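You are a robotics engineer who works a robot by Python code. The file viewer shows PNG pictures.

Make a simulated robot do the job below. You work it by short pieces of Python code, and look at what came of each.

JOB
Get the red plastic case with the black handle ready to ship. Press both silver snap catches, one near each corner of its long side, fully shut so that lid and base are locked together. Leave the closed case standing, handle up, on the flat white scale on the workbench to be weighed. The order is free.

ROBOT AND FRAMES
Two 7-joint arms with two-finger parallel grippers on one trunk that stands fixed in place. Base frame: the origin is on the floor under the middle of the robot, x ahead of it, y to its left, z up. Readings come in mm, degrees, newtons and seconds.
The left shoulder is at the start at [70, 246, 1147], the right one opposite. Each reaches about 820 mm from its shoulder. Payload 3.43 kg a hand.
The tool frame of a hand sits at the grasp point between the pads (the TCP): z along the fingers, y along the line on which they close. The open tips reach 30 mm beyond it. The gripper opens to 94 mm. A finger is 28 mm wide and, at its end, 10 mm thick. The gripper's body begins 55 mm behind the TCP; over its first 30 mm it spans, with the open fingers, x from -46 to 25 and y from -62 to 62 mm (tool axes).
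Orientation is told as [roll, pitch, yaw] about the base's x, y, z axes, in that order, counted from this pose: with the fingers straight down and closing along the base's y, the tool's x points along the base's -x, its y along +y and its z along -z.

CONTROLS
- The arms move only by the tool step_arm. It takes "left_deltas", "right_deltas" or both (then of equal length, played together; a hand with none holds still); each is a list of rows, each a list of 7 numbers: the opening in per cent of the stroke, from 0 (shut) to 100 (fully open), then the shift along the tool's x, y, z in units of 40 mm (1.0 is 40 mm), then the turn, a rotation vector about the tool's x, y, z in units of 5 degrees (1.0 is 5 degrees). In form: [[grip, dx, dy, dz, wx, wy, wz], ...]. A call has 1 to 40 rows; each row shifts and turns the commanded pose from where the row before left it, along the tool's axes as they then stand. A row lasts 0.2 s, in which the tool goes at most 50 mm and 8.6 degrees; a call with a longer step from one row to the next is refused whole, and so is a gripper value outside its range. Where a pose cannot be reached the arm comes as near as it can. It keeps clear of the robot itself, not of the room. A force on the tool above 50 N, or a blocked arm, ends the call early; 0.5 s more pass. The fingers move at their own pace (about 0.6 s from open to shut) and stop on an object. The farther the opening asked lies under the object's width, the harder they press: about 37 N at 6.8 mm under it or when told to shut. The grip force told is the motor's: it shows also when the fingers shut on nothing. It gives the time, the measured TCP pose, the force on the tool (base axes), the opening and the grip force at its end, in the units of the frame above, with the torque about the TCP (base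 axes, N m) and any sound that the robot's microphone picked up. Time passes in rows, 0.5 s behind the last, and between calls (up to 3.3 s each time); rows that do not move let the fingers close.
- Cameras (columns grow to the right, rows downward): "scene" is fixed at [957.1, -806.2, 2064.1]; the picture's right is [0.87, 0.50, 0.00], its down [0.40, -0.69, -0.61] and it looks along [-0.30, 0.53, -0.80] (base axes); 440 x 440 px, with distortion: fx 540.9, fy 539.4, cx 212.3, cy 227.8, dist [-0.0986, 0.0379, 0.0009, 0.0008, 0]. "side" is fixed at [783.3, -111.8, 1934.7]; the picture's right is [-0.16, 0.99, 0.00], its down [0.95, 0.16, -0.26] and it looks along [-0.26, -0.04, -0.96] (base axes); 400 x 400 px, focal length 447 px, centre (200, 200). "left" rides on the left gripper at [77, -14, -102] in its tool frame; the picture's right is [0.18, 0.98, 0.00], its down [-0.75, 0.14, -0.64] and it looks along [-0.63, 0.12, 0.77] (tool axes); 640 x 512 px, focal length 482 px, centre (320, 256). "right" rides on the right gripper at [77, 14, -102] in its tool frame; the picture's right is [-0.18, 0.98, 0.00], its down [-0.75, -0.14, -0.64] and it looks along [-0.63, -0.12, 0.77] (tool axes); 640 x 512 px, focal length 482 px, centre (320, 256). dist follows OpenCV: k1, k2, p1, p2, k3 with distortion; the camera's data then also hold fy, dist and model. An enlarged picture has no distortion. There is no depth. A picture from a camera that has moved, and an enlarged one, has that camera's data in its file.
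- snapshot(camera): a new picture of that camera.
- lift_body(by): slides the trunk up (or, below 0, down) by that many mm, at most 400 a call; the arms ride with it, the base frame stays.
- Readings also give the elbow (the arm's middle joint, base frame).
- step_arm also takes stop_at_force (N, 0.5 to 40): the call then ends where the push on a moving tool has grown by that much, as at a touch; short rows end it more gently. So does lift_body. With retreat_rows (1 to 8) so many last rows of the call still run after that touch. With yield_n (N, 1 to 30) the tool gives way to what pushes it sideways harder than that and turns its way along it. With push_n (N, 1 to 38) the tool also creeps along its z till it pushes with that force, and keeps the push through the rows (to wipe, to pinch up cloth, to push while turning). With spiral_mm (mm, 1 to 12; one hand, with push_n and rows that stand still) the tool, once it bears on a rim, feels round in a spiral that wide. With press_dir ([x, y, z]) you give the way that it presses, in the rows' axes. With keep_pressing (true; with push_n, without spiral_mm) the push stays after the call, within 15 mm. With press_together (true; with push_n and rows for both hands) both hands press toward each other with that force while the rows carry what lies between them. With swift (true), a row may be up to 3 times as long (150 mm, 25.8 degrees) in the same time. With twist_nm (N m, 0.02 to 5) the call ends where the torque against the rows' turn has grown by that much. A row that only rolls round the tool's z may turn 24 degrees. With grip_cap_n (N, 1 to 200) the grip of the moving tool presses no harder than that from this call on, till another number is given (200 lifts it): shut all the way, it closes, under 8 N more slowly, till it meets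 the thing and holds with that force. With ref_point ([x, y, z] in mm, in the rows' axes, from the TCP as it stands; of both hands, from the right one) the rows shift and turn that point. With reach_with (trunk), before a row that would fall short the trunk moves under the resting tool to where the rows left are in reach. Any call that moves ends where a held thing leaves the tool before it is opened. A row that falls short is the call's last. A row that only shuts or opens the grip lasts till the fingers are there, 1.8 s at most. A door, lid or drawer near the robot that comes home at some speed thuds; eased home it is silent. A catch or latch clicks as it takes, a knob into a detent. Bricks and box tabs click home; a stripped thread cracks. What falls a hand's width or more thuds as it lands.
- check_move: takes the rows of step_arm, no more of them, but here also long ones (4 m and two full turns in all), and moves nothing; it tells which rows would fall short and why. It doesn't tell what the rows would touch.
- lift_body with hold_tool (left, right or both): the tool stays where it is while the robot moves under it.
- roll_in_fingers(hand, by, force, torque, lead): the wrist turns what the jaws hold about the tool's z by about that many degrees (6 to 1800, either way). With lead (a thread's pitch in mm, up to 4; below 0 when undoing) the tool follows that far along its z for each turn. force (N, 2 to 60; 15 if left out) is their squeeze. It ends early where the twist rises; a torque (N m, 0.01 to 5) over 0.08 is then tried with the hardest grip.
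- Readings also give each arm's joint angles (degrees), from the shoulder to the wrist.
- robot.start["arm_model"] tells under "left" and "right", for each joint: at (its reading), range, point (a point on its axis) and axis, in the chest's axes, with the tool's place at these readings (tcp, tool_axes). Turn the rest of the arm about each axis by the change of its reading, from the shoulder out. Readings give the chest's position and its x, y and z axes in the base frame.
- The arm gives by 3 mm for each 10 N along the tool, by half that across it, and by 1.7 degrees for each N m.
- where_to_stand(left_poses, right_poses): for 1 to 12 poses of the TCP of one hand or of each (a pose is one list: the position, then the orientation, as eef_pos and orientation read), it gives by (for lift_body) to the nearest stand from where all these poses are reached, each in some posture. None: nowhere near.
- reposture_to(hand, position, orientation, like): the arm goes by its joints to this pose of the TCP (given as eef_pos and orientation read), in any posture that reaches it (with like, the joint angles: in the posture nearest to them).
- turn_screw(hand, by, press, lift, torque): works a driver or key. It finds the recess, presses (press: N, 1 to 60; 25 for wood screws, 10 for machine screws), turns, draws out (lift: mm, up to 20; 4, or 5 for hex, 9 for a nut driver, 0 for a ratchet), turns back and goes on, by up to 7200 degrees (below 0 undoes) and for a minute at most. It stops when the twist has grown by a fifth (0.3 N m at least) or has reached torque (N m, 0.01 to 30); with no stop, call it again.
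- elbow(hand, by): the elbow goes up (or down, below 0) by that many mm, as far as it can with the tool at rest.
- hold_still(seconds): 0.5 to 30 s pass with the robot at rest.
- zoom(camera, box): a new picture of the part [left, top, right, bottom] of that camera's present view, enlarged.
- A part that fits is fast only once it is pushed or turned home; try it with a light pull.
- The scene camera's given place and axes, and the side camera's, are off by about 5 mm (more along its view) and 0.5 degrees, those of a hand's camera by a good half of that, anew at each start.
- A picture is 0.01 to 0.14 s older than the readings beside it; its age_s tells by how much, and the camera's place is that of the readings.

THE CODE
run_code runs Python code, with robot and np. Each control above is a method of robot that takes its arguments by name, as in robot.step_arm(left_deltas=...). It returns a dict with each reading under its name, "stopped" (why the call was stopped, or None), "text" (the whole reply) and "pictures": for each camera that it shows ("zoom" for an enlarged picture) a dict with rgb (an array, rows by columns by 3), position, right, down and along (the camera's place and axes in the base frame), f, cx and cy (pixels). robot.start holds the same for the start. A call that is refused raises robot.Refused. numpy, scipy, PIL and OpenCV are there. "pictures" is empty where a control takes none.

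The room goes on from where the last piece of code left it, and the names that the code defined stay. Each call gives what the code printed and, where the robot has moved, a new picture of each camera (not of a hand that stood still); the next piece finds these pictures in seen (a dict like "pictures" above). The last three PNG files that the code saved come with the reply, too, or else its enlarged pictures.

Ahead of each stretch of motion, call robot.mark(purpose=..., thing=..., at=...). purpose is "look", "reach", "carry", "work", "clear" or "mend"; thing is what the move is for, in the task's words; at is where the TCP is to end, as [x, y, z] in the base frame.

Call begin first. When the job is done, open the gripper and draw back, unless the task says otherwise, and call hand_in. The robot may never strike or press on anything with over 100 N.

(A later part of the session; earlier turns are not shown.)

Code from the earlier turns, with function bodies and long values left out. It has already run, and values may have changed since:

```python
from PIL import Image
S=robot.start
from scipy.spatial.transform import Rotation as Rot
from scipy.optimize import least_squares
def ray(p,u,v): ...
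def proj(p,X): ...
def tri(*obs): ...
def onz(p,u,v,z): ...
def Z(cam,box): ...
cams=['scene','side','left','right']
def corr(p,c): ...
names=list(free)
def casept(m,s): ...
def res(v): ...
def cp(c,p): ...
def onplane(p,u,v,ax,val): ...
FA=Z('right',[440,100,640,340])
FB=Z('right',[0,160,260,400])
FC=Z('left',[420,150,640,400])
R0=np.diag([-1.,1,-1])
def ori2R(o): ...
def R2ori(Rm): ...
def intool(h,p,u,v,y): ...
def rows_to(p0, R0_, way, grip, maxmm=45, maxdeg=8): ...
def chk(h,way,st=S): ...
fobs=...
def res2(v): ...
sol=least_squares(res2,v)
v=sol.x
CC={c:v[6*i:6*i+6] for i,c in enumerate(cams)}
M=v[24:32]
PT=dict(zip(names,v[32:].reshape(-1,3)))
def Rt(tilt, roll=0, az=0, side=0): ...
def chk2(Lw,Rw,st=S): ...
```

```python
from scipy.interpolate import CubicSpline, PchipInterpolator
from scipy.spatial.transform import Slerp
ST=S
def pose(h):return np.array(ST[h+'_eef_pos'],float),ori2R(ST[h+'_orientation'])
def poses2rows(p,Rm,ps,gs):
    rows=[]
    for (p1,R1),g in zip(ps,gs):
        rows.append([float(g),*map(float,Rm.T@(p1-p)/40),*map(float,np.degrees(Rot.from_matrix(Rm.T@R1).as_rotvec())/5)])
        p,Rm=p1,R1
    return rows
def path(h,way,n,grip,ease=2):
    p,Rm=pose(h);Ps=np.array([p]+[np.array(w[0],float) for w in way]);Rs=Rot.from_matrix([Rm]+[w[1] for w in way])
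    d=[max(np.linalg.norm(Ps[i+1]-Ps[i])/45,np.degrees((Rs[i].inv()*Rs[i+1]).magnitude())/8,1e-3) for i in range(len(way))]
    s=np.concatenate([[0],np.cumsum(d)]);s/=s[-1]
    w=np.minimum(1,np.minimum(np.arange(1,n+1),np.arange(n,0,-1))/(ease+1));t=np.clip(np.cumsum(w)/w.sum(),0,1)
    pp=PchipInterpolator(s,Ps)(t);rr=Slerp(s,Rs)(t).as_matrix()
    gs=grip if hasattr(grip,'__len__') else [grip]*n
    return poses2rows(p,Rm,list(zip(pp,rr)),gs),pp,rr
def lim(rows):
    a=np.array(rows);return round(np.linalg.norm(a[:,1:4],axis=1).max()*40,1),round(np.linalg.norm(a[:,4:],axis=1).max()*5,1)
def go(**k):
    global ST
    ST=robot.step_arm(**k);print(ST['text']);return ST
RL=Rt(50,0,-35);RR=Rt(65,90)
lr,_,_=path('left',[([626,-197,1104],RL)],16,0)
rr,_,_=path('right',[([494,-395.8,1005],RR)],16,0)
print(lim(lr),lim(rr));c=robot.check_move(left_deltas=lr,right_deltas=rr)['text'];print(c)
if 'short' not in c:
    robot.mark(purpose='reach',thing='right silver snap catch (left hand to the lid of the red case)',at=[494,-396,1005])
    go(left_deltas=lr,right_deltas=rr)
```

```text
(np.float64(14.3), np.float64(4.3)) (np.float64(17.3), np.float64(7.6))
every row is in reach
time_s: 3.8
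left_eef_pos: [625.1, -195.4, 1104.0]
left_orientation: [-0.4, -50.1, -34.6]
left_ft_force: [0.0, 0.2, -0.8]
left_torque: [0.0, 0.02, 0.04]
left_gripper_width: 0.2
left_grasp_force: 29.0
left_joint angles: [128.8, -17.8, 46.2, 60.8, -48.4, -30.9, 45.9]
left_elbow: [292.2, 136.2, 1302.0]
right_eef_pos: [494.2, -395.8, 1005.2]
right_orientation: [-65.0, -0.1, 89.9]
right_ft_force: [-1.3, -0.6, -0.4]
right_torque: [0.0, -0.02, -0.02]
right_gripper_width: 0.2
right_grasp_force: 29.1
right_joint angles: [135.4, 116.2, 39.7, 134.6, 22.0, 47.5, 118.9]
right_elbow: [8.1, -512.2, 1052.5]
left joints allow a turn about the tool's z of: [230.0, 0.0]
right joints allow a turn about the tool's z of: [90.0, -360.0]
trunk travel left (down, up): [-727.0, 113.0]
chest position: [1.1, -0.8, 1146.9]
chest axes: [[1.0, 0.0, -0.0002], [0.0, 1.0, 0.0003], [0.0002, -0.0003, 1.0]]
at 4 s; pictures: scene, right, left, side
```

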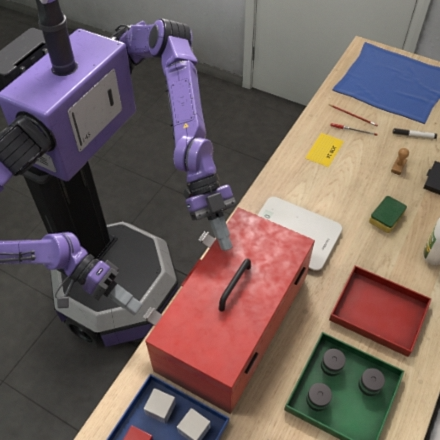

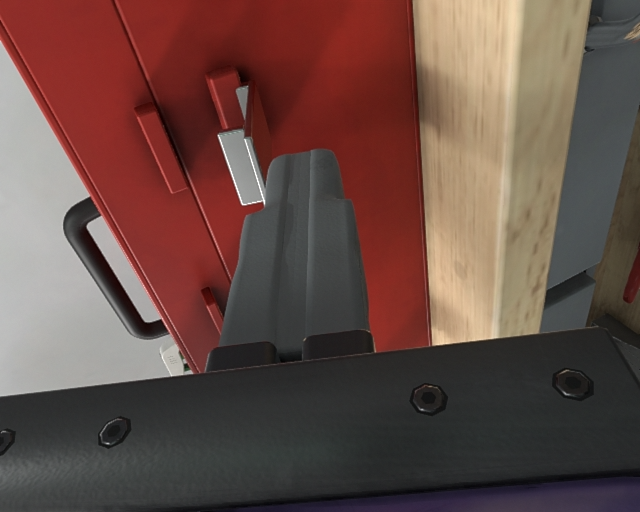

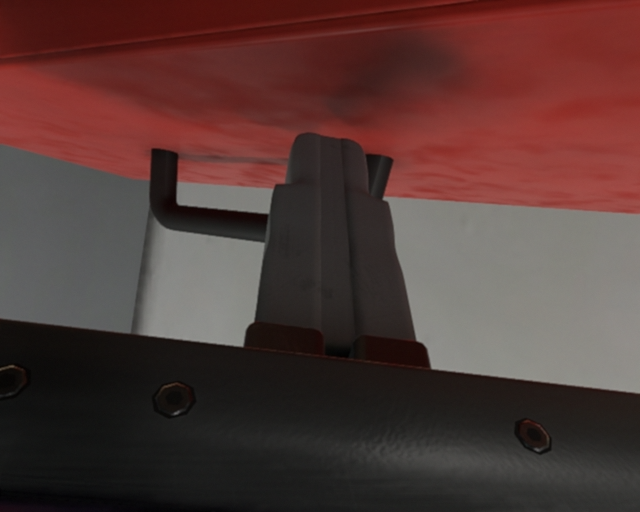

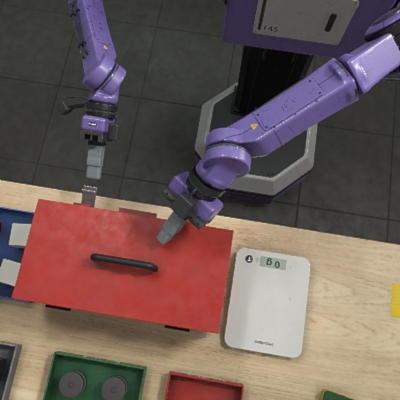

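```python
def hc(h,p):
    # hand camera with the fitted mount offset carried along
    T=ori2R(ST[h+'_orientation'])@ori2R(S[h+'_orientation']).T
    return corr(p,np.concatenate([T@CC[h][:3],T@CC[h][3:]]))
from PIL import ImageDraw
def overlay(p,pts,name):
    im=Image.fromarray(np.array(p['rgb'],np.uint8));d=ImageDraw.Draw(im)
    for u,w in proj(p,np.array(pts,float)):d.ellipse([u-2.5,w-2.5,u+2.5,w+2.5],outline=(0,255,0))
    im.save(name)
N1=hc('right',Z('right',[120,50,340,226]));N2=hc('left',Z('left',[130,80,420,312]));N3=hc('right',Z('right',[20,180,270,380]))
overlay(N1,[PT['Rtip_r'],PT['Rtip_l'],PT['Rhook_r'],PT['Rhook_l'],[593.3,-410.7,992],[589,-413.5,1033],[589,-378,1033]],'a.png')
hp=[[698.7,y,1103.5] for y in(-320,-300,-276.4,-250,-230)]+[[698.7,-336.4,1063.4],[698.7,-216.4,1063.4]]
overlay(N2,hp,'b.png');overlay(N3,hp,'c.png')
```

```text
at 4 s; pictures: a.png, b.png, c.png
```

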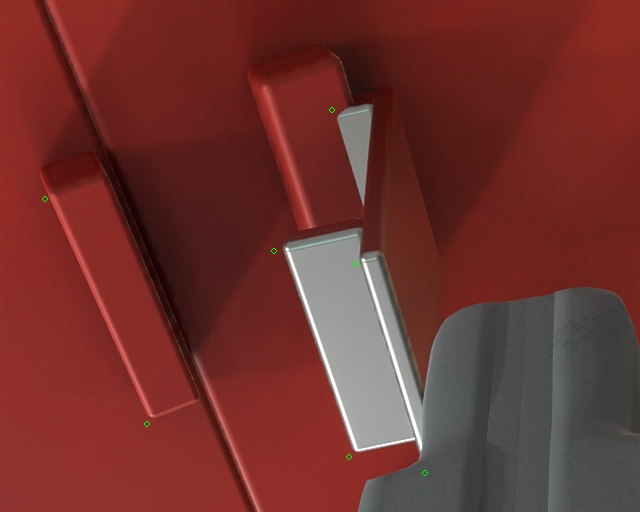

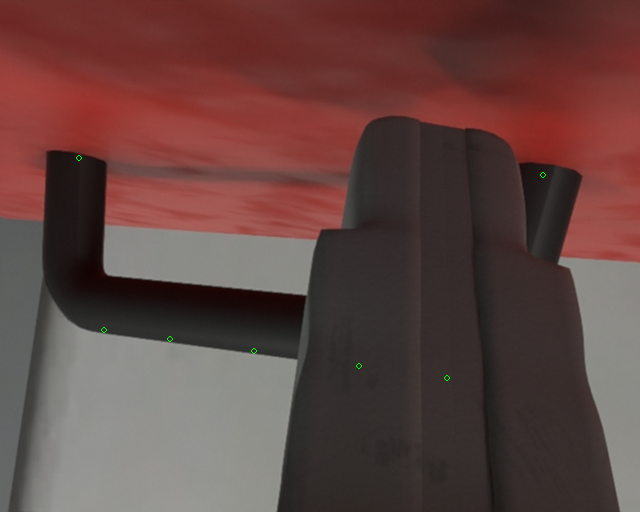

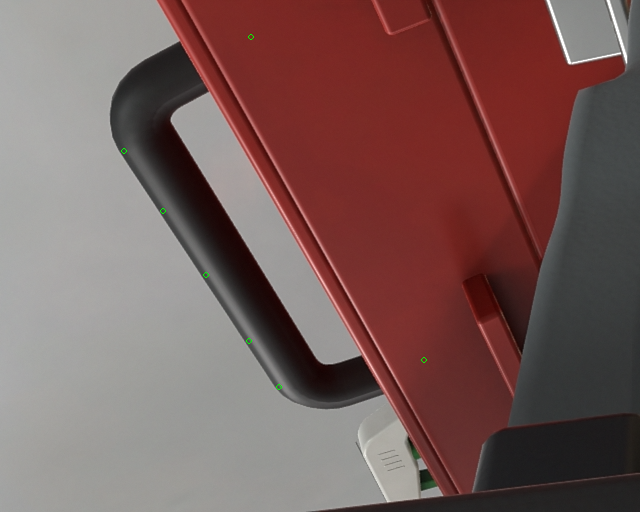

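```python
print([onplane(N1,u,w,1,-412) for u,w in[(390,88),(381,252),(361,253),(285,237),(338,110),(45,160),(252,65),(325,45)]])
print([onplane(N2,u,w,0,698.7) for u,w in[(200,285),(200,344),(300,295),(300,357)]],[onplane(N3,u,w,0,698.7) for u,w in[(190,255),(238,225)]])
Rl=pose('left')[1];dn=(Rl.T@np.array([0,0,-1.]))
robot.mark(purpose='work',thing='lid of the red case (hold it down)',at=[625,-195,1092])
go(left_deltas=[[0,*map(float,dn*3.5/40),0,0,0]]*2+[[0,0,0,0,0,0,0]]*5,push_n=25,press_dir=dn.tolist(),keep_pressing=True)
```

```text
[array([ 590.3, -412. ,  983.8]), array([ 540.2, -412. , 1001.8]), array([ 541.8, -412. , 1003.7]), array([ 553.4, -412. , 1009.6]), array([ 588.7, -412. ,  992.1]), array([ 609.4, -412. , 1030.9]), array([ 621. , -412. ,  996.5]), array([ 618.8, -412. ,  985. ])]
[array([ 698.7, -293.7, 1090.7]), array([ 698.7, -291.2, 1103.6]), array([ 698.7, -266.8, 1090.6]), array([ 698.7, -264.4, 1103.4])] [array([ 698.7, -284.3, 1104. ]), array([ 698.7, -287.3, 1089.5])]
time_s: 5.3
left_eef_pos: [622.2, -193.1, 1093.6]
left_orientation: [-0.5, -51.7, -34.4]
left_ft_force: [-0.6, 1.3, 24.7]
left_mean force: [-0.37, 0.04, 22.04]
left_still pressing with: 25
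left_torque: [-0.17, -0.28, -0.02]
left_gripper_width: 0.2
left_grasp_force: 28.5
left_joint angles: [129.5, -19.1, 43.0, 62.6, -50.3, -25.9, 48.1]
left_elbow: [289.4, 131.2, 1298.8]
right_eef_pos: [489.8, -395.0, 1007.1]
right_orientation: [-64.9, 0.2, 89.8]
right_ft_force: [0.8, 0.7, 0.7]
right_mean force: [0.1, 0.35, 0.21]
right_torque: [0.01, -0.01, -0.01]
right_gripper_width: 0.2
right_grasp_force: 28.8
right_joint angles: [135.4, 115.9, 39.8, 134.6, 21.9, 47.9, 118.8]
right_elbow: [6.8, -513.2, 1054.1]
left joints allow a turn about the tool's z of: [230.0, 0.0]
trunk travel left (down, up): [-727.0, 113.0]
chest position: [-4.2, 0.5, 1147.0]
chest axes: [[1.0, 0.0, 0.0034], [0.0, 1.0, -0.0009], [-0.0034, 0.0009, 1.0]]
at 5 s; pictures: scene, right, left, side
```

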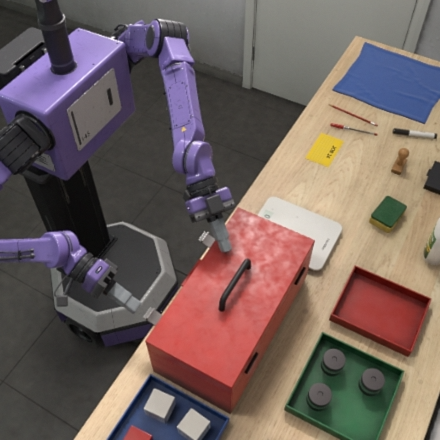

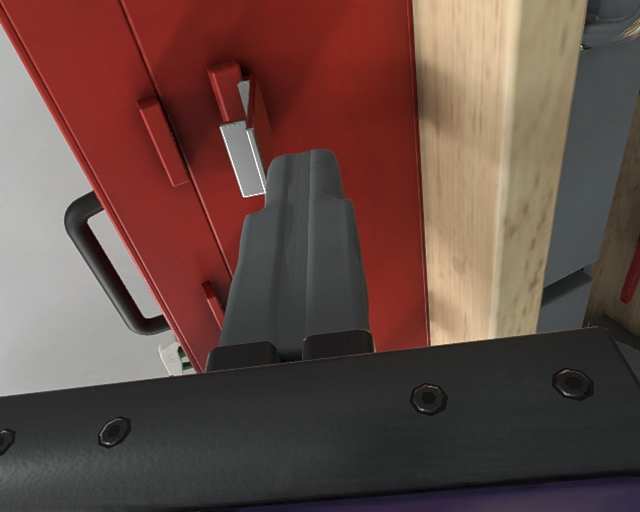

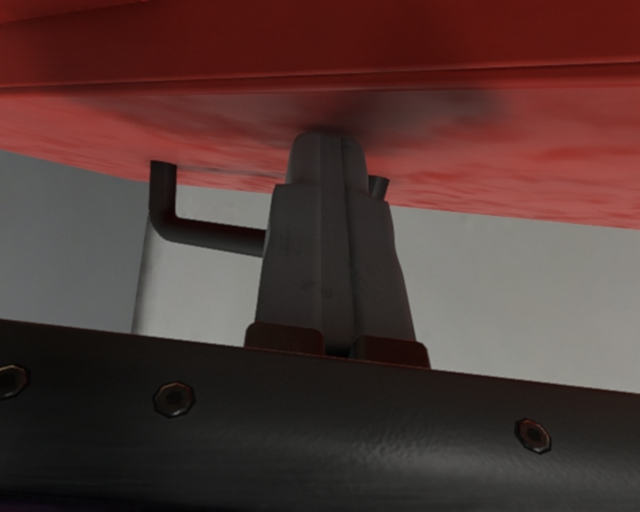

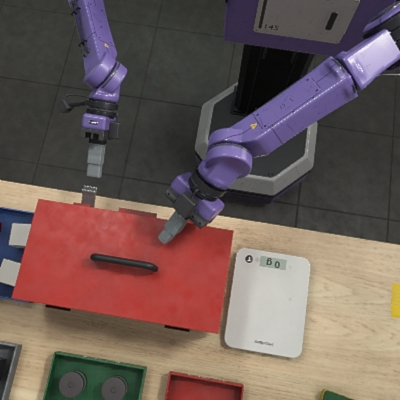

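```python
N4=hc('right',Z('right',[200,130,400,290]))
t,Rm=pose('right')
def onx(p,u,w,x=13):
    o,d=ray(p,u,w);o=Rm.T@(o-t);d=Rm.T@d;return np.round(o+d*(x-o[0])/d[0],1)
pr=hc('right',seen['right'])
print([onx(pr,u,w) for u,w in[(300,152),(283,155),(272,161),(268,172),(265,206),(246,215),(239,255),(222,345),(330,150),(338,160),(345,199),(352,200)]])
```

```text
[array([13. , -1.1, 32. ]), array([13. , -6.4, 31.9]), array([13. , -9.6, 29.3]), array([ 13. , -10.3,  23. ]), array([13. , -9.6,  5.3]), array([ 13. , -14.4,   2.4]), array([ 13. , -14.1, -13.8]), array([ 13. , -13.9, -40.6]), array([13. ,  8.1, 30.1]), array([13. , 10.3, 23.3]), array([13. , 11.5,  2.7]), array([13. , 13.3,  1.8])]
at 5 s; pictures: 058_zoom.png
```

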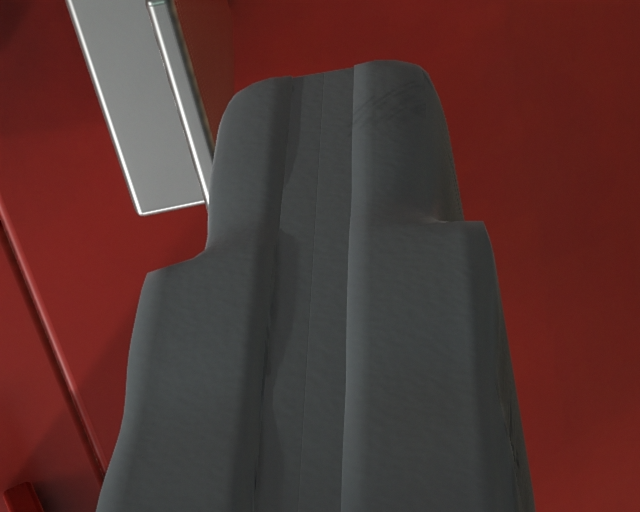

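```python
Hx,Hz=593,991
def arcR(phi,r=42,y=-396.5):
    a=np.radians(phi);u=np.array([-np.cos(a),0,np.sin(a)]);n=np.array([np.sin(a),0,np.cos(a)])
    return np.array([Hx,y,Hz])+r*u-11.7*n-RR@np.array([0,-6,26.5])
p,Rm=pose('right');a0=arcR(10)
pts=[p+(a0-p)*k/3+np.array([0,0,[-2,-3,0][k-1]]) for k in(1,2,3)]+[arcR(f) for f in(20,30,40,50,60,70,78,84,90)]
pts+=[arcR(90)+[d,0,0] for d in(2.5,5,7.5,10)]
rr=poses2rows(p,Rm,[(q,RR) for q in pts],[0]*len(pts))
print(np.round(pts,1));c=robot.check_move(right_deltas=rr)['text'];print(c)
if 'short' not in c:
    robot.mark(purpose='work',thing='right silver snap catch',at=arcR(90).round().tolist())
    go(right_deltas=rr,stop_at_force=20)
    Z('right',[170,60,420,260])
```

```text
[[ 500.9 -395.5 1000.2]
 [ 512.  -396.   994.4]
 [ 523.1 -396.5  992.5]
 [ 523.  -396.5 1000.1]
 [ 524.2 -396.5 1007.6]
 [ 526.8 -396.5 1014.8]
 [ 530.5 -396.5 1021.4]
 [ 535.3 -396.5 1027.3]
 [ 541.1 -396.5 1032.2]
 [ 546.3 -396.5 1035.4]
 [ 550.4 -396.5 1037.3]
 [ 554.7 -396.5 1038.8]
 [ 557.2 -396.5 1038.8]
 [ 559.7 -396.5 1038.8]
 [ 562.2 -396.5 1038.8]
 [ 564.7 -396.5 1038.8]]
every row is in reach
time_s: 10.5
left_eef_pos: [619.7, -194.6, 1092.9]
left_orientation: [-0.4, -51.7, -34.4]
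left_ft_force: [0.6, -0.8, 24.0]
left_still pressing with: 25
left_torque: [-0.21, -0.3, -0.01]
left_gripper_width: 0.2
left_grasp_force: 28.8
left_joint angles: [129.8, -19.2, 42.7, 63.0, -50.4, -25.5, 48.4]
left_elbow: [286.7, 130.4, 1297.7]
right_eef_pos: [564.0, -395.2, 1039.8]
right_orientation: [-65.2, 0.1, 90.2]
right_ft_force: [-6.0, -2.2, 2.4]
right_torque: [0.0, -0.07, -0.02]
right_gripper_width: 0.2
right_grasp_force: 29.1
right_joint angles: [147.1, 93.5, 29.2, 121.2, 26.6, 42.5, 133.9]
right_elbow: [88.9, -536.5, 1127.3]
right joints allow a turn about the tool's z of: [40.0, -310.0]
trunk travel left (down, up): [-727.0, 113.0]
chest position: [-4.0, 2.2, 1147.4]
chest axes: [[1.0, -0.0002, 0.0042], [0.0002, 1.0, -0.0007], [-0.0042, 0.0007, 1.0]]
heard: click
at 10 s; pictures: scene, right, side, 061_zoom.png
```

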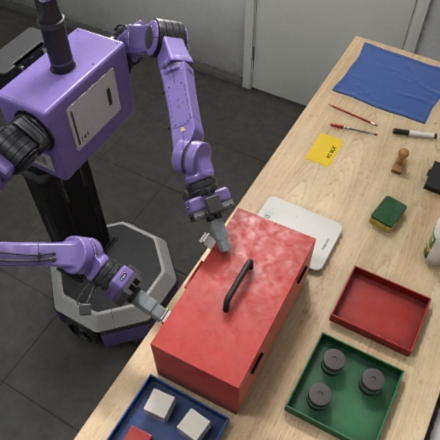

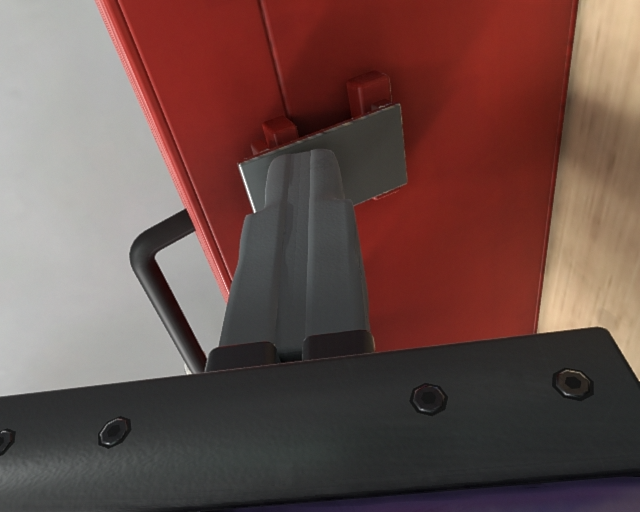

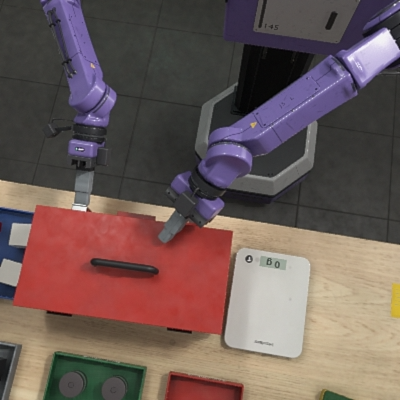

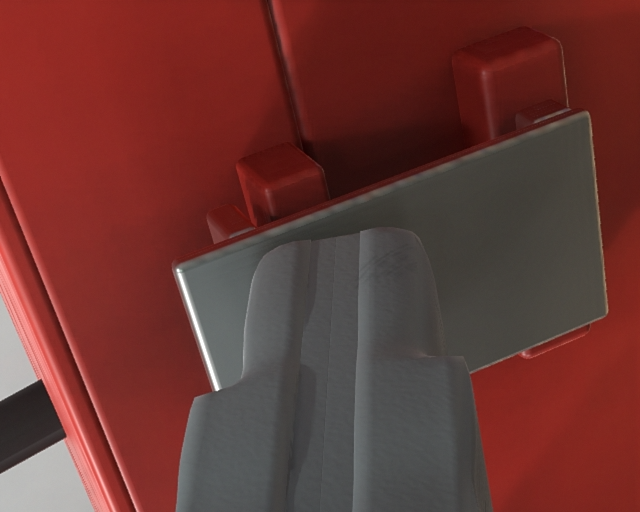

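```python
N5=hc('right',Z('right',[170,60,420,260]))
for y in(-413,-411,-409):print([onplane(N5,u,w,1,y) for u,w in[(590,113),(175,267)]],onplane(N5,608,316,1,y+30))
Q1=cp('side',Z('side',[0,160,240,400]));Q2=cp('scene',Z('scene',[120,180,360,420]));Q3=cp('side',Z('side',[80,220,170,310]))
```

```text
[array([ 592.3, -413. ,  990.7]), array([ 593.2, -413. , 1045.5])] [ 592.7 -383.   990.1]
[array([ 596.2, -411. ,  988.4]), array([ 597.2, -411. , 1044.8])] [ 595.4 -381.   988.5]
[array([ 600.1, -409. ,  986.1]), array([ 601.1, -409. , 1044.2])] [ 598.1 -379.   986.9]
at 10 s; pictures: 064_zoom.png, 065_zoom.png, 066_zoom.png
```

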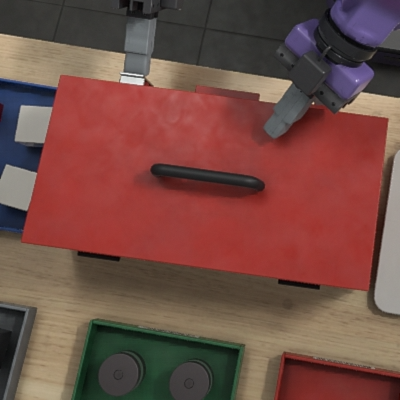

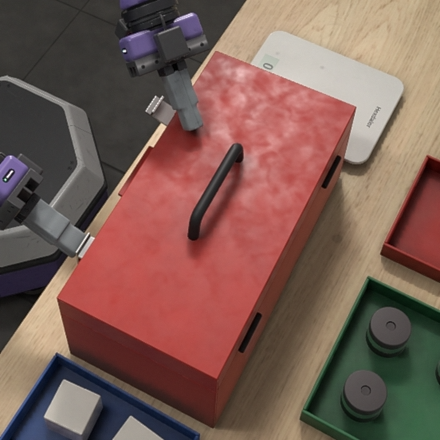

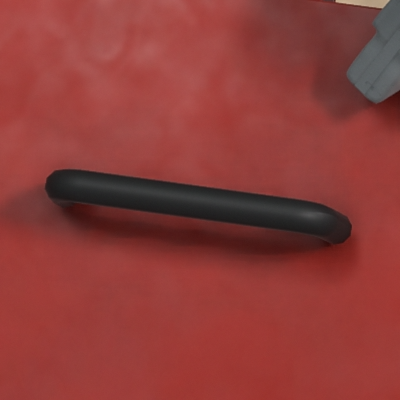

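```python
def fitcase(obs,dz=0,x0=None):
    def f(a):
        m=np.array(M);m[:3]=a;m[5:]+=dz
        return np.concatenate([proj(p,casept(m,s))[0]-[u,w] for s,p,u,w in obs])
    s_=least_squares(f,M[:3] if x0 is None else x0);print(np.round(s_.x,2),np.round(s_.fun,1));return s_.x
CP=fitcase([((-1,-1,2),Q1,60.5,74),((1,-1,2),Q1,22,241),((1,1,2),Q1,368,290),((-1,1,2),Q1,388,118),((-1,-1,2),Q2,57,298),((1,-1,2),Q2,216,380),((1,1,2),Q2,355,107),((-1,1,2),Q2,216,51)])
def cw(x,y,z,cp_=None):
    c_=CP if cp_ is None else cp_
    return Rot.from_euler('z',c_[2],degrees=True).apply([x,y,0])+[c_[0],c_[1],z]
print('handle',cw(0,0,1097),'left hinge',cw(-105.7,119,991))
# clearance of fingers and body over the lid for some grasps
for th,sd_,dep in((35,20,8),(35,20,12),(40,15,10),(45,0,10),(35,15,10),(30,25,10)):
    Rh=Rt(th,90,CP[2],sd_);tcp=cw(0,0,1097)-dep*Rh[:,2]
    out=[]
    for op in(14,36):
        out.append(round(min((tcp+Rh@[sx*14,op/2+9,29])[2] for sx in(-1,1))-1062.7,1))
    body=min((tcp+Rh@[x,62,-55])[2] for x in(-46,25))-1062.7
    print(th,sd_,dep,np.round(tcp,1),np.round(Rh[:,2],2),np.round(Rh[:,1],2),out,round(body,1),np.round(tcp+Rh@[77,14,-102]))
```

```text
[ 705.01 -274.72    1.72] [ 0.  -0.2 -1.5  0.  -0.   0.2  0.4 -0.5 -0.8 -0.1  0.8 -0.5  1.1 -0.3
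 -0.5 -0.5]
handle [ 705.01476754 -274.71622775 1097.        ] left hinge [ 595.78447939 -158.94820906  991.        ]
35 20 8 [ 700.8 -277.6 1103.2] [ 0.53  0.36 -0.77] [-0.82 -0.02 -0.57] [np.float64(5.0), np.float64(-1.3)] 40.2 [ 653. -386. 1152.]
35 20 12 [ 698.7 -279.  1106.2] [ 0.53  0.36 -0.77] [-0.82 -0.02 -0.57] [np.float64(8.1), np.float64(1.8)] 43.3 [ 651. -388. 1155.]
40 15 10 [ 698.9 -277.5 1104.4] [ 0.61  0.28 -0.74] [-0.77 -0.02 -0.64] [np.float64(7.2), np.float64(0.1)] 37.6 [ 641. -380. 1156.]
45 0 10 [ 697.9 -274.9 1104.1] [ 0.71  0.02 -0.71] [-0.71 -0.02 -0.71] [np.float64(9.6), np.float64(1.8)] 36.4 [ 618. -354. 1166.]
35 15 10 [ 699.6 -277.5 1104.9] [ 0.55  0.28 -0.79] [-0.82 -0.02 -0.57] [np.float64(7.1), np.float64(0.8)] 44.9 [ 646. -380. 1161.]
30 25 10 [ 700.6 -279.1 1104.8] [ 0.44  0.44 -0.78] [-0.87 -0.03 -0.5 ] [np.float64(6.3), np.float64(0.8)] 45.2 [ 662. -393. 1150.]
at 10 s; pictures: none, as the robot has not moved
```

```python
RH=Rt(36,90,CP[2],18);GH=cw(0,0,1097)-11*RH[:,2]
RLc=Rt(65,-90,CP[2])
def arcL(phi,r=42):
    a=np.radians(phi);u=np.array([-np.cos(a),np.sin(a)]);n=np.array([np.sin(a),np.cos(a)])
    q=np.array([-105.7,991])+r*u-11.7*n
    return cw(q[0],119,q[1])-RLc@np.array([0,6,26.5])
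def handpts(op,h):
    P=[[x,s*(op/2+y),z] for x in(-14,0,14) for s in(-1,1) for y,z in[(0,30),(8,29),(10,24),(10,12),(0,15),(0,0),(14,2),(14,-20),(14,-45)]]
    P+=[[x,y,z] for x in(-46,-10,25) for y in(-62,-30,0,30,62) for z in(-55,-85)]
    P+=[[77+x,y,-102+z] for x in(-22,22) for y in(-40,0,40) for z in(-22,22)]
    return np.array(P,float)
boxes={'case':([-99,-199,903],[99,199,1063]),'Llever':([-159,104,984],[-99,134,1012]),'Rlever':([-114,-134,984],[-99,-104,1046]),'rib':([-116,-41,1024],[-99,41,1034]),'bar':([-6,-67,1091],[6,67,1103])}
def clear(pp,rr,ops,h):
    Rc=Rot.from_euler('z',CP[2],degrees=True).as_matrix()
    for p,Rm,op in zip(pp,rr,ops):
        X=(p+handpts(op,h)@Rm.T-[CP[0],CP[1],0])@Rc
        print(np.round(p),{k:round(float(np.linalg.norm(np.maximum(0,np.maximum(np.array(a)-X,X-np.array(b))),axis=1).min()),1) for k,(a,b) in boxes.items()})
n=13
pR,R_=pose('right');pL,L0=pose('left')
def mix(A_,B_,t):return Slerp([0,1],Rot.from_matrix([A_,B_]))(t).as_matrix()
gr=[0,0,0,0]+[31]*(n-4)
rr,pp,qq=path('right',[(pR+[-18,0,10],R_),([560,-375,1115],mix(R_,RH,.4)),([625,-325,1140],mix(R_,RH,.85)),(GH-32*RH[:,2],RH)],n,gr)
clear(pp,qq,np.array(gr)*.94,'right')
preL=arcL(10)+[-29,-1,13]
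lr,pp,qq=path('left',[(pL+[-6,4,18],L0),([530,-168,1090],mix(L0,RLc,.55)),(preL,RLc)],n,0)
clear(pp,qq,[0]*n,'left')
print(lim(lr),lim(rr));print(robot.check_move(left_deltas=lr,right_deltas=rr)['text'])
Rd=Rot.from_euler('z',-CP[2],degrees=True).as_matrix()@RH;GD=np.array([743,27,1114.])-11*Rd[:,2]
La=([470,230,1040],Rt(35,-60))
print(chk2([([530,-168,1090],mix(L0,RLc,.55)),(preL,RLc),(arcL(10),RLc),(arcL(90)+[8,0,0],RLc),([500,-150,1040],RLc),La,La,La,La],[([560,-375,1115],mix(R_,RH,.4)),(GH,RH),(GH,RH),(GH,RH),(GH,RH),(GH,RH),(GH+[0,0,50],RH),(GD+[0,0,33],Rd),(GD,Rd)],ST))
```

```text
[ 555. -395. 1043.] {'case': 24.5, 'Llever': 183.1, 'Rlever': 9.6, 'rib': 62.3, 'bar': 133.7}
[ 546. -395. 1051.] {'case': 33.6, 'Llever': 187.5, 'Rlever': 18.7, 'rib': 64.3, 'bar': 138.8}
[ 548. -392. 1071.] {'case': 32.1, 'Llever': 191.0, 'Rlever': 22.4, 'rib': 63.5, 'bar': 132.0}
[ 552. -385. 1093.] {'case': 34.0, 'Llever': 193.2, 'Rlever': 32.4, 'rib': 65.4, 'bar': 124.1}
[ 558. -377. 1112.] {'case': 38.7, 'Llever': 195.9, 'Rlever': 38.4, 'rib': 63.9, 'bar': 109.7}
[ 567. -368. 1122.] {'case': 38.1, 'Llever': 190.2, 'Rlever': 43.0, 'rib': 64.0, 'bar': 101.3}
[ 584. -355. 1131.] {'case': 34.7, 'Llever': 181.9, 'Rlever': 51.1, 'rib': 65.1, 'bar': 85.1}
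[ 604. -340. 1137.] {'case': 36.0, 'Llever': 172.2, 'Rlever': 63.4, 'rib': 68.9, 'bar': 65.4}
[ 624. -326. 1140.] {'case': 38.2, 'Llever': 162.9, 'Rlever': 76.5, 'rib': 71.3, 'bar': 48.0}
[ 642. -313. 1139.] {'case': 37.3, 'Llever': 155.4, 'Rlever': 89.3, 'rib': 76.1, 'bar': 32.9}
[ 661. -301. 1136.] {'case': 34.1, 'Llever': 149.9, 'Rlever': 96.9, 'rib': 83.5, 'bar': 17.4}
[ 675. -293. 1132.] {'case': 30.4, 'Llever': 147.2, 'Rlever': 97.4, 'rib': 89.5, 'bar': 11.7}
[ 681. -289. 1130.] {'case': 28.0, 'Llever': 146.2, 'Rlever': 97.5, 'rib': 92.7, 'bar': 9.1}
[ 615. -192. 1108.] {'case': 15.8, 'Llever': 75.7, 'Rlever': 176.8, 'rib': 57.5, 'bar': 51.4}
[ 606. -188. 1111.] {'case': 18.0, 'Llever': 73.8, 'Rlever': 179.9, 'rib': 60.1, 'bar': 61.0}
[ 591. -182. 1109.] {'case': 16.1, 'Llever': 68.7, 'Rlever': 183.4, 'rib': 63.2, 'bar': 76.9}
[ 575. -178. 1106.] {'case': 18.9, 'Llever': 64.1, 'Rlever': 187.4, 'rib': 67.1, 'bar': 93.6}
[ 559. -174. 1102.] {'case': 26.9, 'Llever': 59.4, 'Rlever': 191.1, 'rib': 69.3, 'bar': 109.8}
[ 545. -171. 1097.] {'case': 37.3, 'Llever': 54.8, 'Rlever': 195.3, 'rib': 70.1, 'bar': 124.6}
[ 533. -169. 1092.] {'case': 45.8, 'Llever': 50.0, 'Rlever': 199.6, 'rib': 72.6, 'bar': 136.9}
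[ 523. -167. 1084.] {'case': 51.7, 'Llever': 43.4, 'Rlever': 203.5, 'rib': 74.8, 'bar': 146.8}
[ 515. -165. 1070.] {'case': 57.8, 'Llever': 32.5, 'Rlever': 207.6, 'rib': 76.9, 'bar': 157.1}
[ 507. -163. 1051.] {'case': 65.2, 'Llever': 21.1, 'Rlever': 212.3, 'rib': 79.8, 'bar': 168.6}
[ 501. -162. 1029.] {'case': 71.4, 'Llever': 15.0, 'Rlever': 215.9, 'rib': 83.7, 'bar': 181.4}
[ 498. -162. 1014.] {'case': 74.7, 'Llever': 14.7, 'Rlever': 216.8, 'rib': 87.4, 'bar': 190.6}
[ 497. -162. 1006.] {'case': 76.0, 'Llever': 16.0, 'Rlever': 214.2, 'rib': 90.1, 'bar': 195.4}
(np.float64(22.7), np.float64(7.3)) (np.float64(25.6), np.float64(4.1))
every row is in reach
every row is in reach
at 10 s; pictures: scene, side
```

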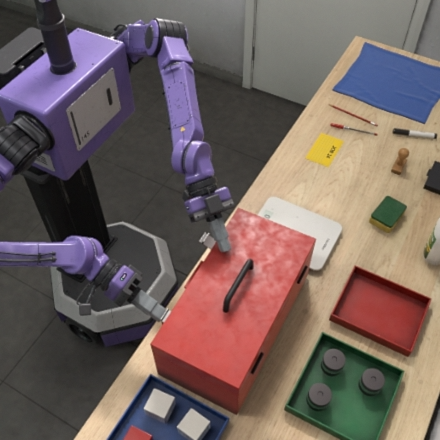

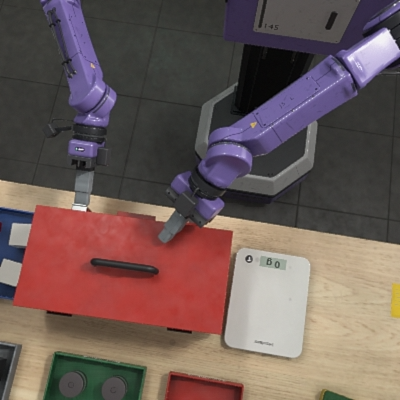

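```python
rr,pp,qq=path('right',[(pR+[-18,0,10],R_),([560,-375,1115],mix(R_,RH,.4)),([625,-325,1143],mix(R_,RH,.85)),(GH-39*RH[:,2],RH)],n,gr)
lr,pp,qq=path('left',[(pL+[-5,3,23],L0),([527,-168,1092],mix(L0,RLc,.55)),(preL+[-3,0,2],RLc)],n,0)
c=robot.check_move(left_deltas=lr,right_deltas=rr)['text'];print(c,lim(lr),lim(rr))
if 'short' not in c:
    robot.mark(purpose='reach',thing='black handle of the red case (left hand to the left silver snap catch)',at=GH.round().tolist())
    go(left_deltas=lr,right_deltas=rr)
    print(GH-39*RH[:,2],R2ori(RH),preL+[-3,0,2],R2ori(RLc))
    N6=hc('right',Z('right',[130,30,480,310]));overlay(N6,[cw(0,y,1097) for y in(-45,-30,-15,0,15,30,45)]+[cw(0,-60,1063),cw(0,60,1063)],'a.png')
    N7=hc('left',Z('left',[280,40,520,232]));overlay(N7,[cw(x,y,z) for y in(104,134) for x,z in[(-108.4,983.8),(-156.9,1003.7),(-145.3,1009.6)]],'b.png')
```

```text
every row is in reach (np.float64(22.7), np.float64(7.4)) (np.float64(25.3), np.float64(4.0))
time_s: 15.1
left_eef_pos: [495.5, -161.7, 995.5]
left_orientation: [63.9, 1.1, -88.5]
left_ft_force: [-0.9, 0.3, -0.2]
left_torque: [0.02, 0.02, -0.01]
left_gripper_width: 0.2
left_grasp_force: 29.2
left_joint angles: [97.3, -12.8, 74.1, 88.0, -107.5, -111.8, 55.2]
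left_elbow: [346.5, 156.3, 1174.9]
right_eef_pos: [681.5, -292.6, 1130.9]
right_orientation: [-37.2, -15.0, 102.5]
right_ft_force: [-0.6, -0.4, 0.8]
right_torque: [-0.02, -0.02, 0.01]
right_gripper_width: 29.1
right_grasp_force: 0.0
right_joint angles: [127.2, 46.5, 53.7, 73.8, 109.1, 60.2, 82.3]
right_elbow: [255.8, -442.2, 1263.5]
left joints allow a turn about the tool's z of: [230.0, -150.0]
right joints allow a turn about the tool's z of: [90.0, -250.0]
trunk travel left (down, up): [-727.0, 113.0]
chest position: [0.9, 0.5, 1146.8]
chest axes: [[1.0, 0.0, -0.0001], [0.0, 1.0, 0.0002], [0.0001, -0.0002, 1.0]]
[ 677.54113008 -291.00051471 1135.47104421] [-37.37736814 -14.47751219 102.53534013] [ 493.86962985 -162.05135233 1007.53250997] [ 6.50000000e+01 -1.27222187e-14 -8.82769768e+01]
at 15 s; pictures: scene, right, left, side, a.png, b.png
```

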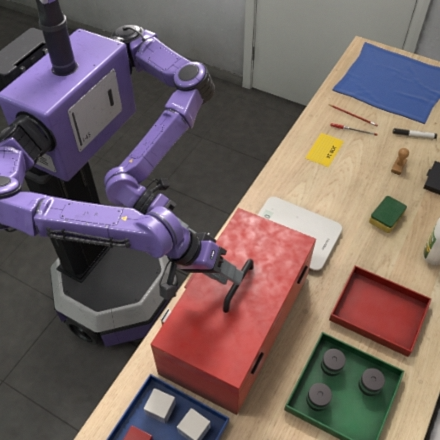

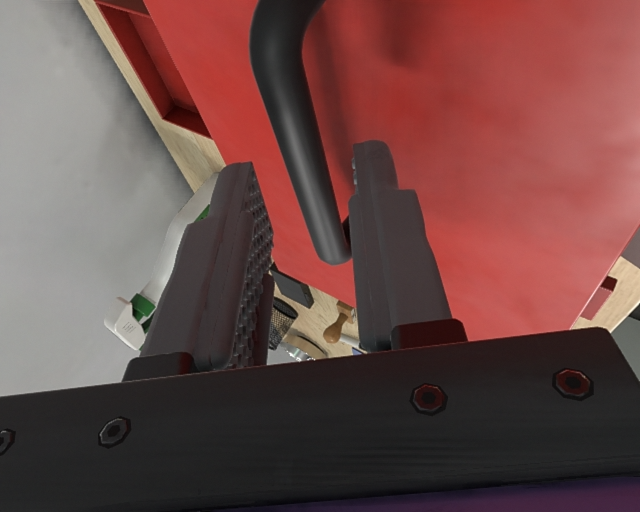

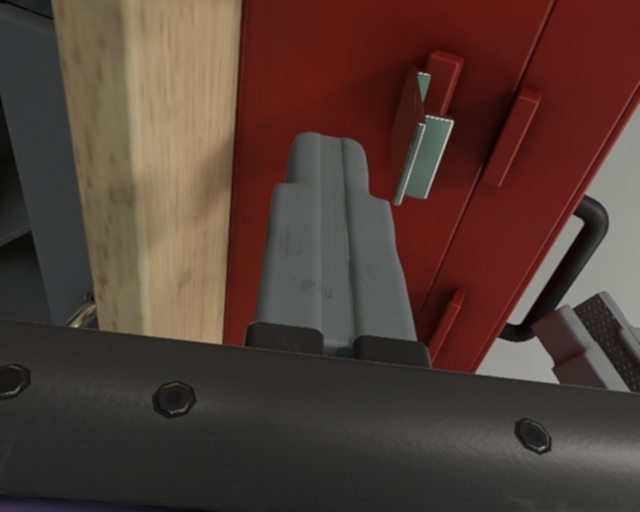

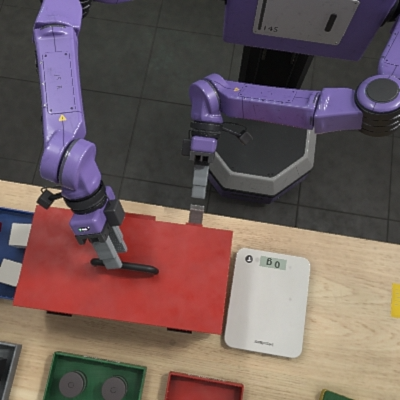

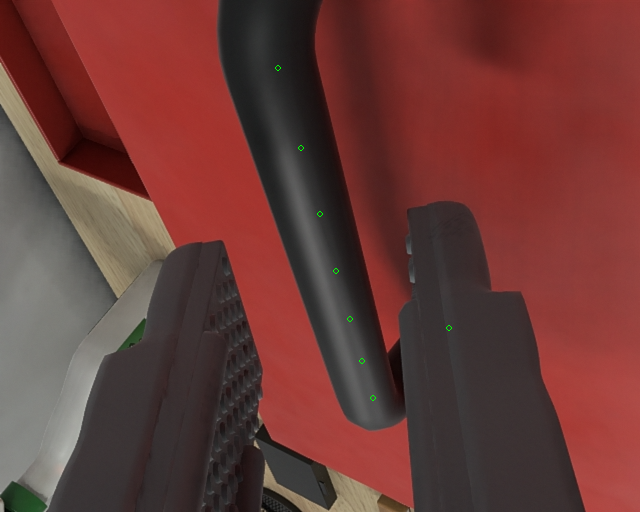

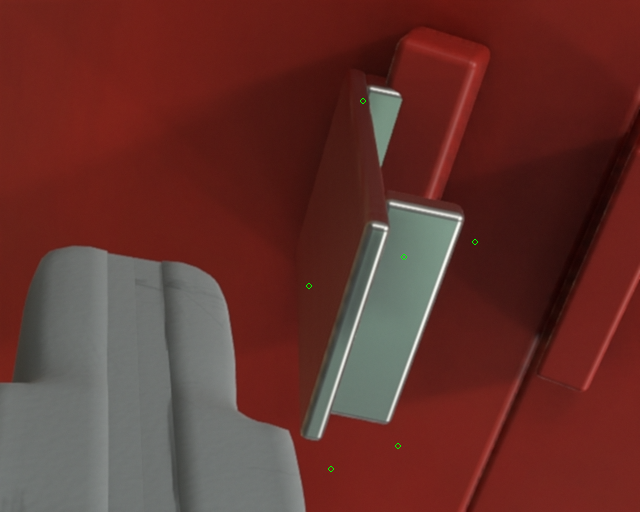

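```python
ob=[((-108.4,134,983.8),352,70),((-156.9,134,1003.7),389,222),((-145.3,134,1009.6),465,212),((-156.9,104,1003.7),321,440),((-145.3,104,1009.6),390,424),((-158.5,134,1001.8),368,221),((-158.5,104,1001.8),302,438)]
s_=least_squares(lambda d:np.concatenate([proj(N7,cw(*q)+d)[0]-[u,w] for q,u,w in ob]),np.zeros(3));print(s_.x,np.round(s_.fun,1))
t,Rm=pose('left')
fp=[t+Rm@[x,y,z] for x in(-14,14) for y,z in[(0,30),(14,2),(-14,2)]]
overlay(N7,fp,'a.png')
Q4=cp('side',Z('side',[165,170,235,240]));overlay(Q4,fp+[cw(*q) for q,_,_ in ob],'b.png')
Q5=cp('scene',Z('scene',[135,290,195,350]));overlay(Q5,[cw(-113.5,y,1044) for y in(-134,-104)]+[cw(-99,-198.7,1063.4)],'c.png')
```

```text
[-0.9218651   3.63483519 -2.52368063] [ 0.7  2.2  1.8  0.7 -1.  -3.6 -1.9  1.4 -2.8 -4.4  3.1  0.6 -0.6  3.4]
at 15 s; pictures: a.png, b.png, c.png
```

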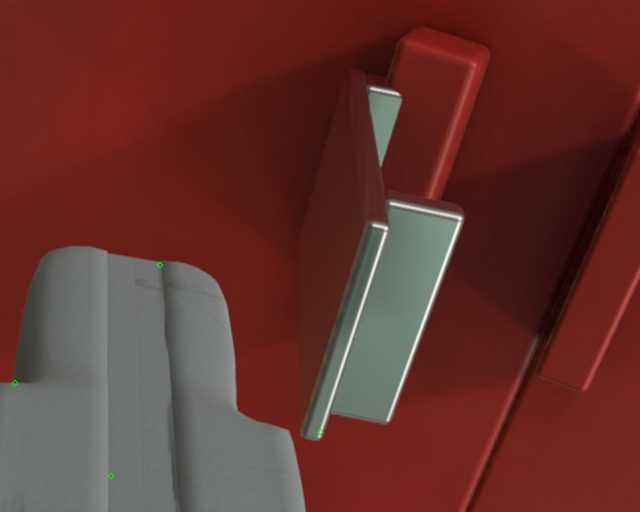

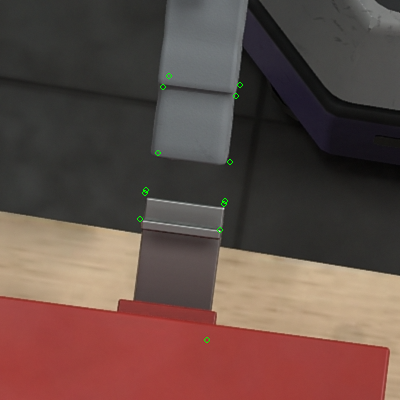

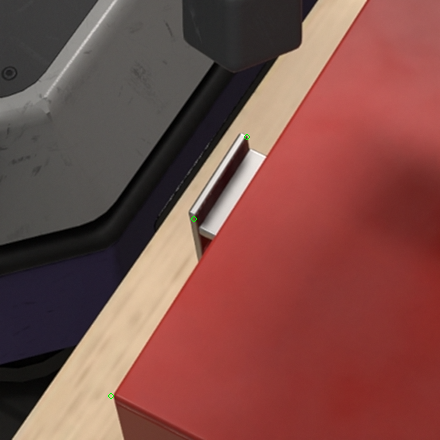

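```python
rr,pp,qq=path('right',[(GH,RH)],4,31,ease=1)
rr+=[[0,0,0,0,0,0,0]]*2
robot.mark(purpose='reach',thing='black handle of the red case',at=GH.round().tolist())
go(right_deltas=rr);print(GH)
```

```text
time_s: 17.4
left_eef_pos: [495.6, -162.0, 995.5]
left_orientation: [63.7, 1.0, -88.5]
left_ft_force: [-0.2, 0.4, -0.2]
left_mean force: [-0.22, 0.03, -0.05]
left_torque: [0.0, 0.03, 0.01]
left_gripper_width: 0.2
left_grasp_force: 28.4
left_joint angles: [97.3, -12.7, 74.2, 88.0, -107.4, -111.7, 55.2]
left_elbow: [346.5, 156.3, 1174.9]
right_eef_pos: [699.3, -279.6, 1106.8]
right_orientation: [-37.3, -14.5, 102.3]
right_ft_force: [-0.6, -1.3, 1.0]
right_mean force: [-0.65, -0.55, 0.17]
right_torque: [0.05, -0.02, -0.08]
right_gripper_width: 13.6
right_grasp_force: 36.8
right_joint angles: [122.7, 43.2, 54.6, 70.6, 109.9, 56.8, 83.2]
right_elbow: [270.9, -427.3, 1255.6]
right joints allow a turn about the tool's z of: [90.0, -250.0]
trunk travel left (down, up): [-727.0, 113.0]
chest position: [0.9, 0.2, 1146.8]
chest axes: [[1.0, -0.0001, -0.0001], [0.0001, 1.0, 0.0004], [0.0001, -0.0004, 1.0]]
[ 698.9705673  -278.29877088 1105.46362973]
at 17 s; pictures: scene, right, side
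```

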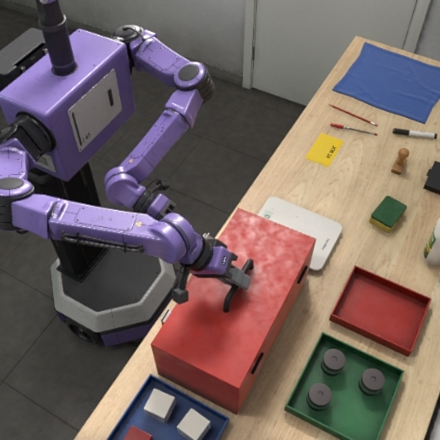

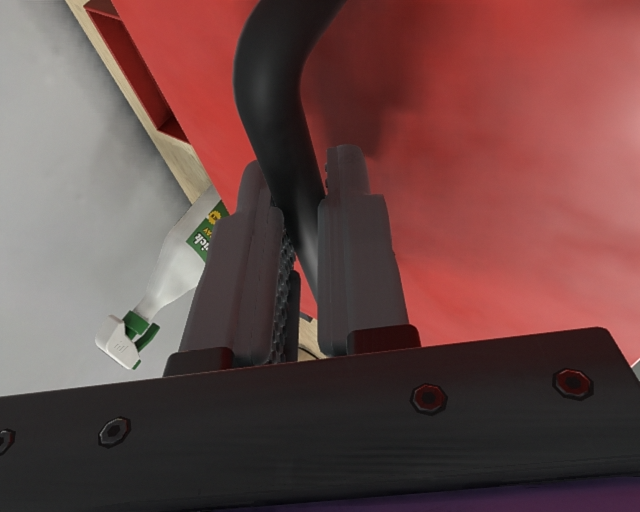

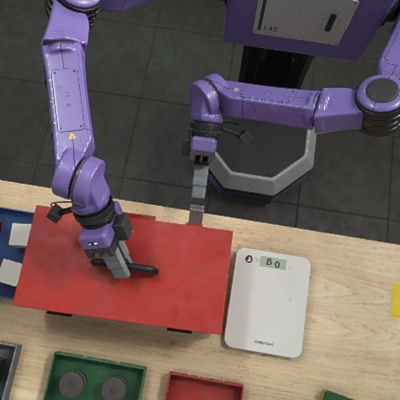

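```python
p,Rm=pose('left');off=np.array([0.5,2.5,0]);a0=arcL(10)+off;fw=cw(1,0,0)-cw(0,0,0)
pts=[p+(a0-p)*k/3 for k in(1,2,3)]+[arcL(f)+off for f in(20,30,40,50,60,70,78,84,90)]
pts+=[arcL(90)+off+d*fw for d in(2,4,5.5)]
lr=poses2rows(p,Rm,[(q,mix(Rm,RLc,min(1,(k+1)/3))) for k,q in enumerate(pts)],[0]*len(pts))
c=robot.check_move(left_deltas=lr)['text'];print(c,pts[-1])
if 'short' not in c:
    robot.mark(purpose='work',thing='left silver snap catch',at=(arcL(90)+off).round().tolist())
    go(left_deltas=lr,stop_at_force=15)
    N8=hc('left',Z('left',[220,50,470,250]))
```

```text
every row is in reach [ 563.54642239 -157.43301879 1038.76153721]
time_s: 22.2
left_eef_pos: [561.6, -156.8, 1036.8]
left_orientation: [64.5, 0.0, -88.3]
left_ft_force: [-10.7, 4.8, -3.0]
left_torque: [0.02, 0.18, 0.08]
left_gripper_width: 0.2
left_grasp_force: 28.6
left_joint angles: [100.0, -10.6, 76.3, 79.4, -111.5, -100.6, 42.6]
left_elbow: [346.9, 164.0, 1187.4]
right_eef_pos: [703.2, -280.5, 1106.8]
right_orientation: [-37.4, -14.5, 101.5]
right_ft_force: [9.7, -3.5, 1.0]
right_torque: [-0.2, -0.04, -0.74]
right_gripper_width: 13.6
right_grasp_force: 37.7
right_joint angles: [122.6, 42.8, 54.4, 70.2, 109.7, 56.3, 84.2]
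right_elbow: [271.9, -425.0, 1256.8]
left joints allow a turn about the tool's z of: [220.0, -160.0]
trunk travel left (down, up): [-727.0, 113.0]
chest position: [1.3, -1.0, 1147.5]
chest axes: [[1.0, 0.0002, -0.0007], [-0.0002, 1.0, 0.0003], [0.0007, -0.0003, 1.0]]
heard: click
at 22 s; pictures: scene, right, left, side, 081_zoom.png
```

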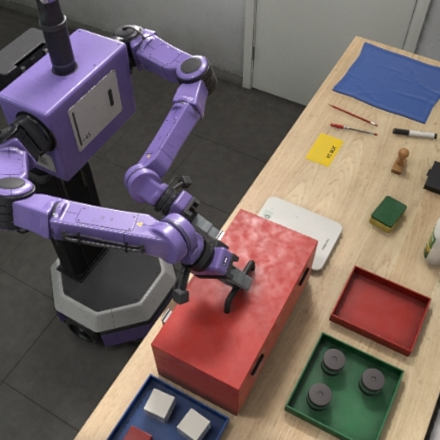

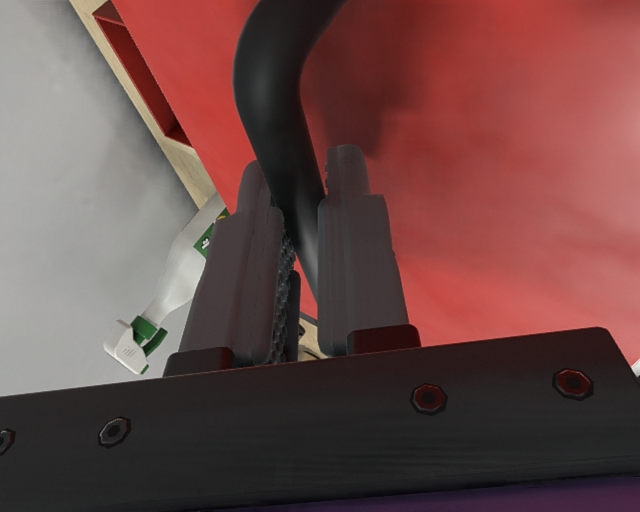

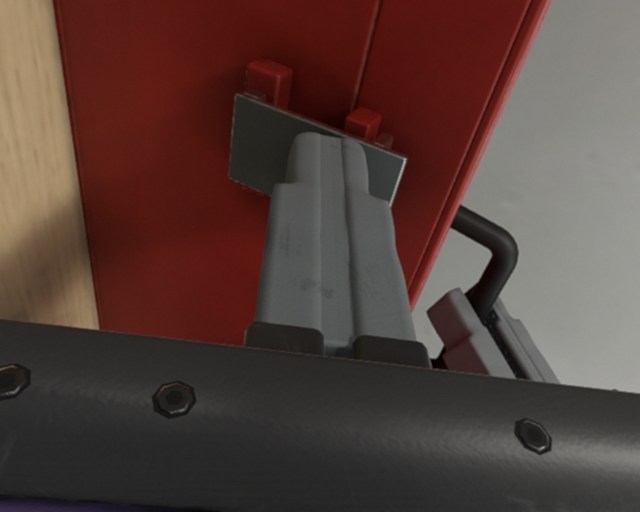

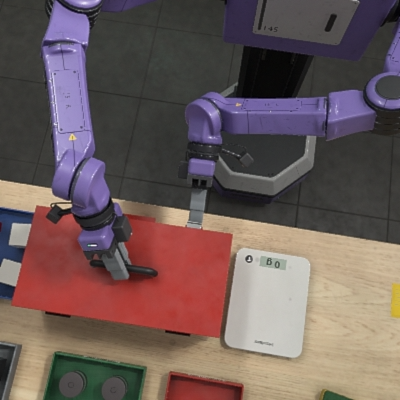

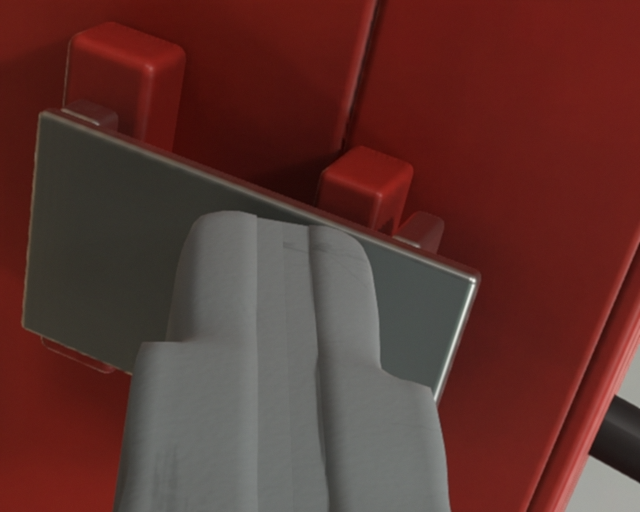

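```python
print([onplane(N8,u,w,1,-141) for u,w in[(39,114),(479,279)]])
p,Rm=pose('left');n=11
lr,pp,qq=path('left',[(p+[-30,3,0],Rm),([480,70,1025],Rt(55,-90))],n,0)
pR,R_=pose('right')
dz=[0,0,0,0,3,5,8,11,11,8,4]
rr=[[0,*map(float,R_.T@np.array([0,0,d])/40),0,0,0] for d in dz]
c=robot.check_move(left_deltas=lr,right_deltas=rr)['text'];print(c,lim(lr))
if 'short' not in c:
    robot.mark(purpose='carry',thing='red plastic case (left hand draws back)',at=(GH+[0,0,50]).round().tolist())
    go(left_deltas=lr,right_deltas=rr)
    Q1=cp('side',Z('side',[0,160,240,400]));Q2=cp('scene',Z('scene',[120,180,360,420]))
```

```text
[array([ 590.6, -141. ,  989.6]), array([ 592. , -141. , 1045.4])]
every row is in reach (np.float64(42.6), np.float64(1.2))
time_s: 25.9
left_eef_pos: [480.7, 72.1, 1025.9]
left_orientation: [55.6, 0.2, -90.2]
left_ft_force: [0.6, -0.4, -0.2]
left_torque: [0.0, 0.01, 0.0]
left_gripper_width: 0.2
left_grasp_force: 29.0
left_joint angles: [105.1, 37.8, 74.9, 133.1, -108.5, -103.4, 44.0]
left_elbow: [310.3, 402.4, 1204.5]
right_eef_pos: [699.2, -278.8, 1158.0]
right_orientation: [-37.0, -14.4, 102.3]
right_ft_force: [-0.4, 0.2, -18.0]
right_torque: [-0.04, 0.03, -0.04]
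right_gripper_width: 13.6
right_grasp_force: 36.6
right_joint angles: [126.8, 40.8, 55.3, 66.5, 110.2, 64.3, 80.3]
right_elbow: [267.5, -418.4, 1275.3]
left joints allow a turn about the tool's z of: [230.0, -200.0]
right joints allow a turn about the tool's z of: [90.0, -250.0]
trunk travel left (down, up): [-727.0, 113.0]
chest position: [3.7, -2.0, 1145.9]
chest axes: [[1.0, 0.0, -0.0025], [0.0, 1.0, 0.001], [0.0025, -0.001, 1.0]]
at 26 s; pictures: scene, right, left, side, 085_zoom.png, 086_zoom.png
```

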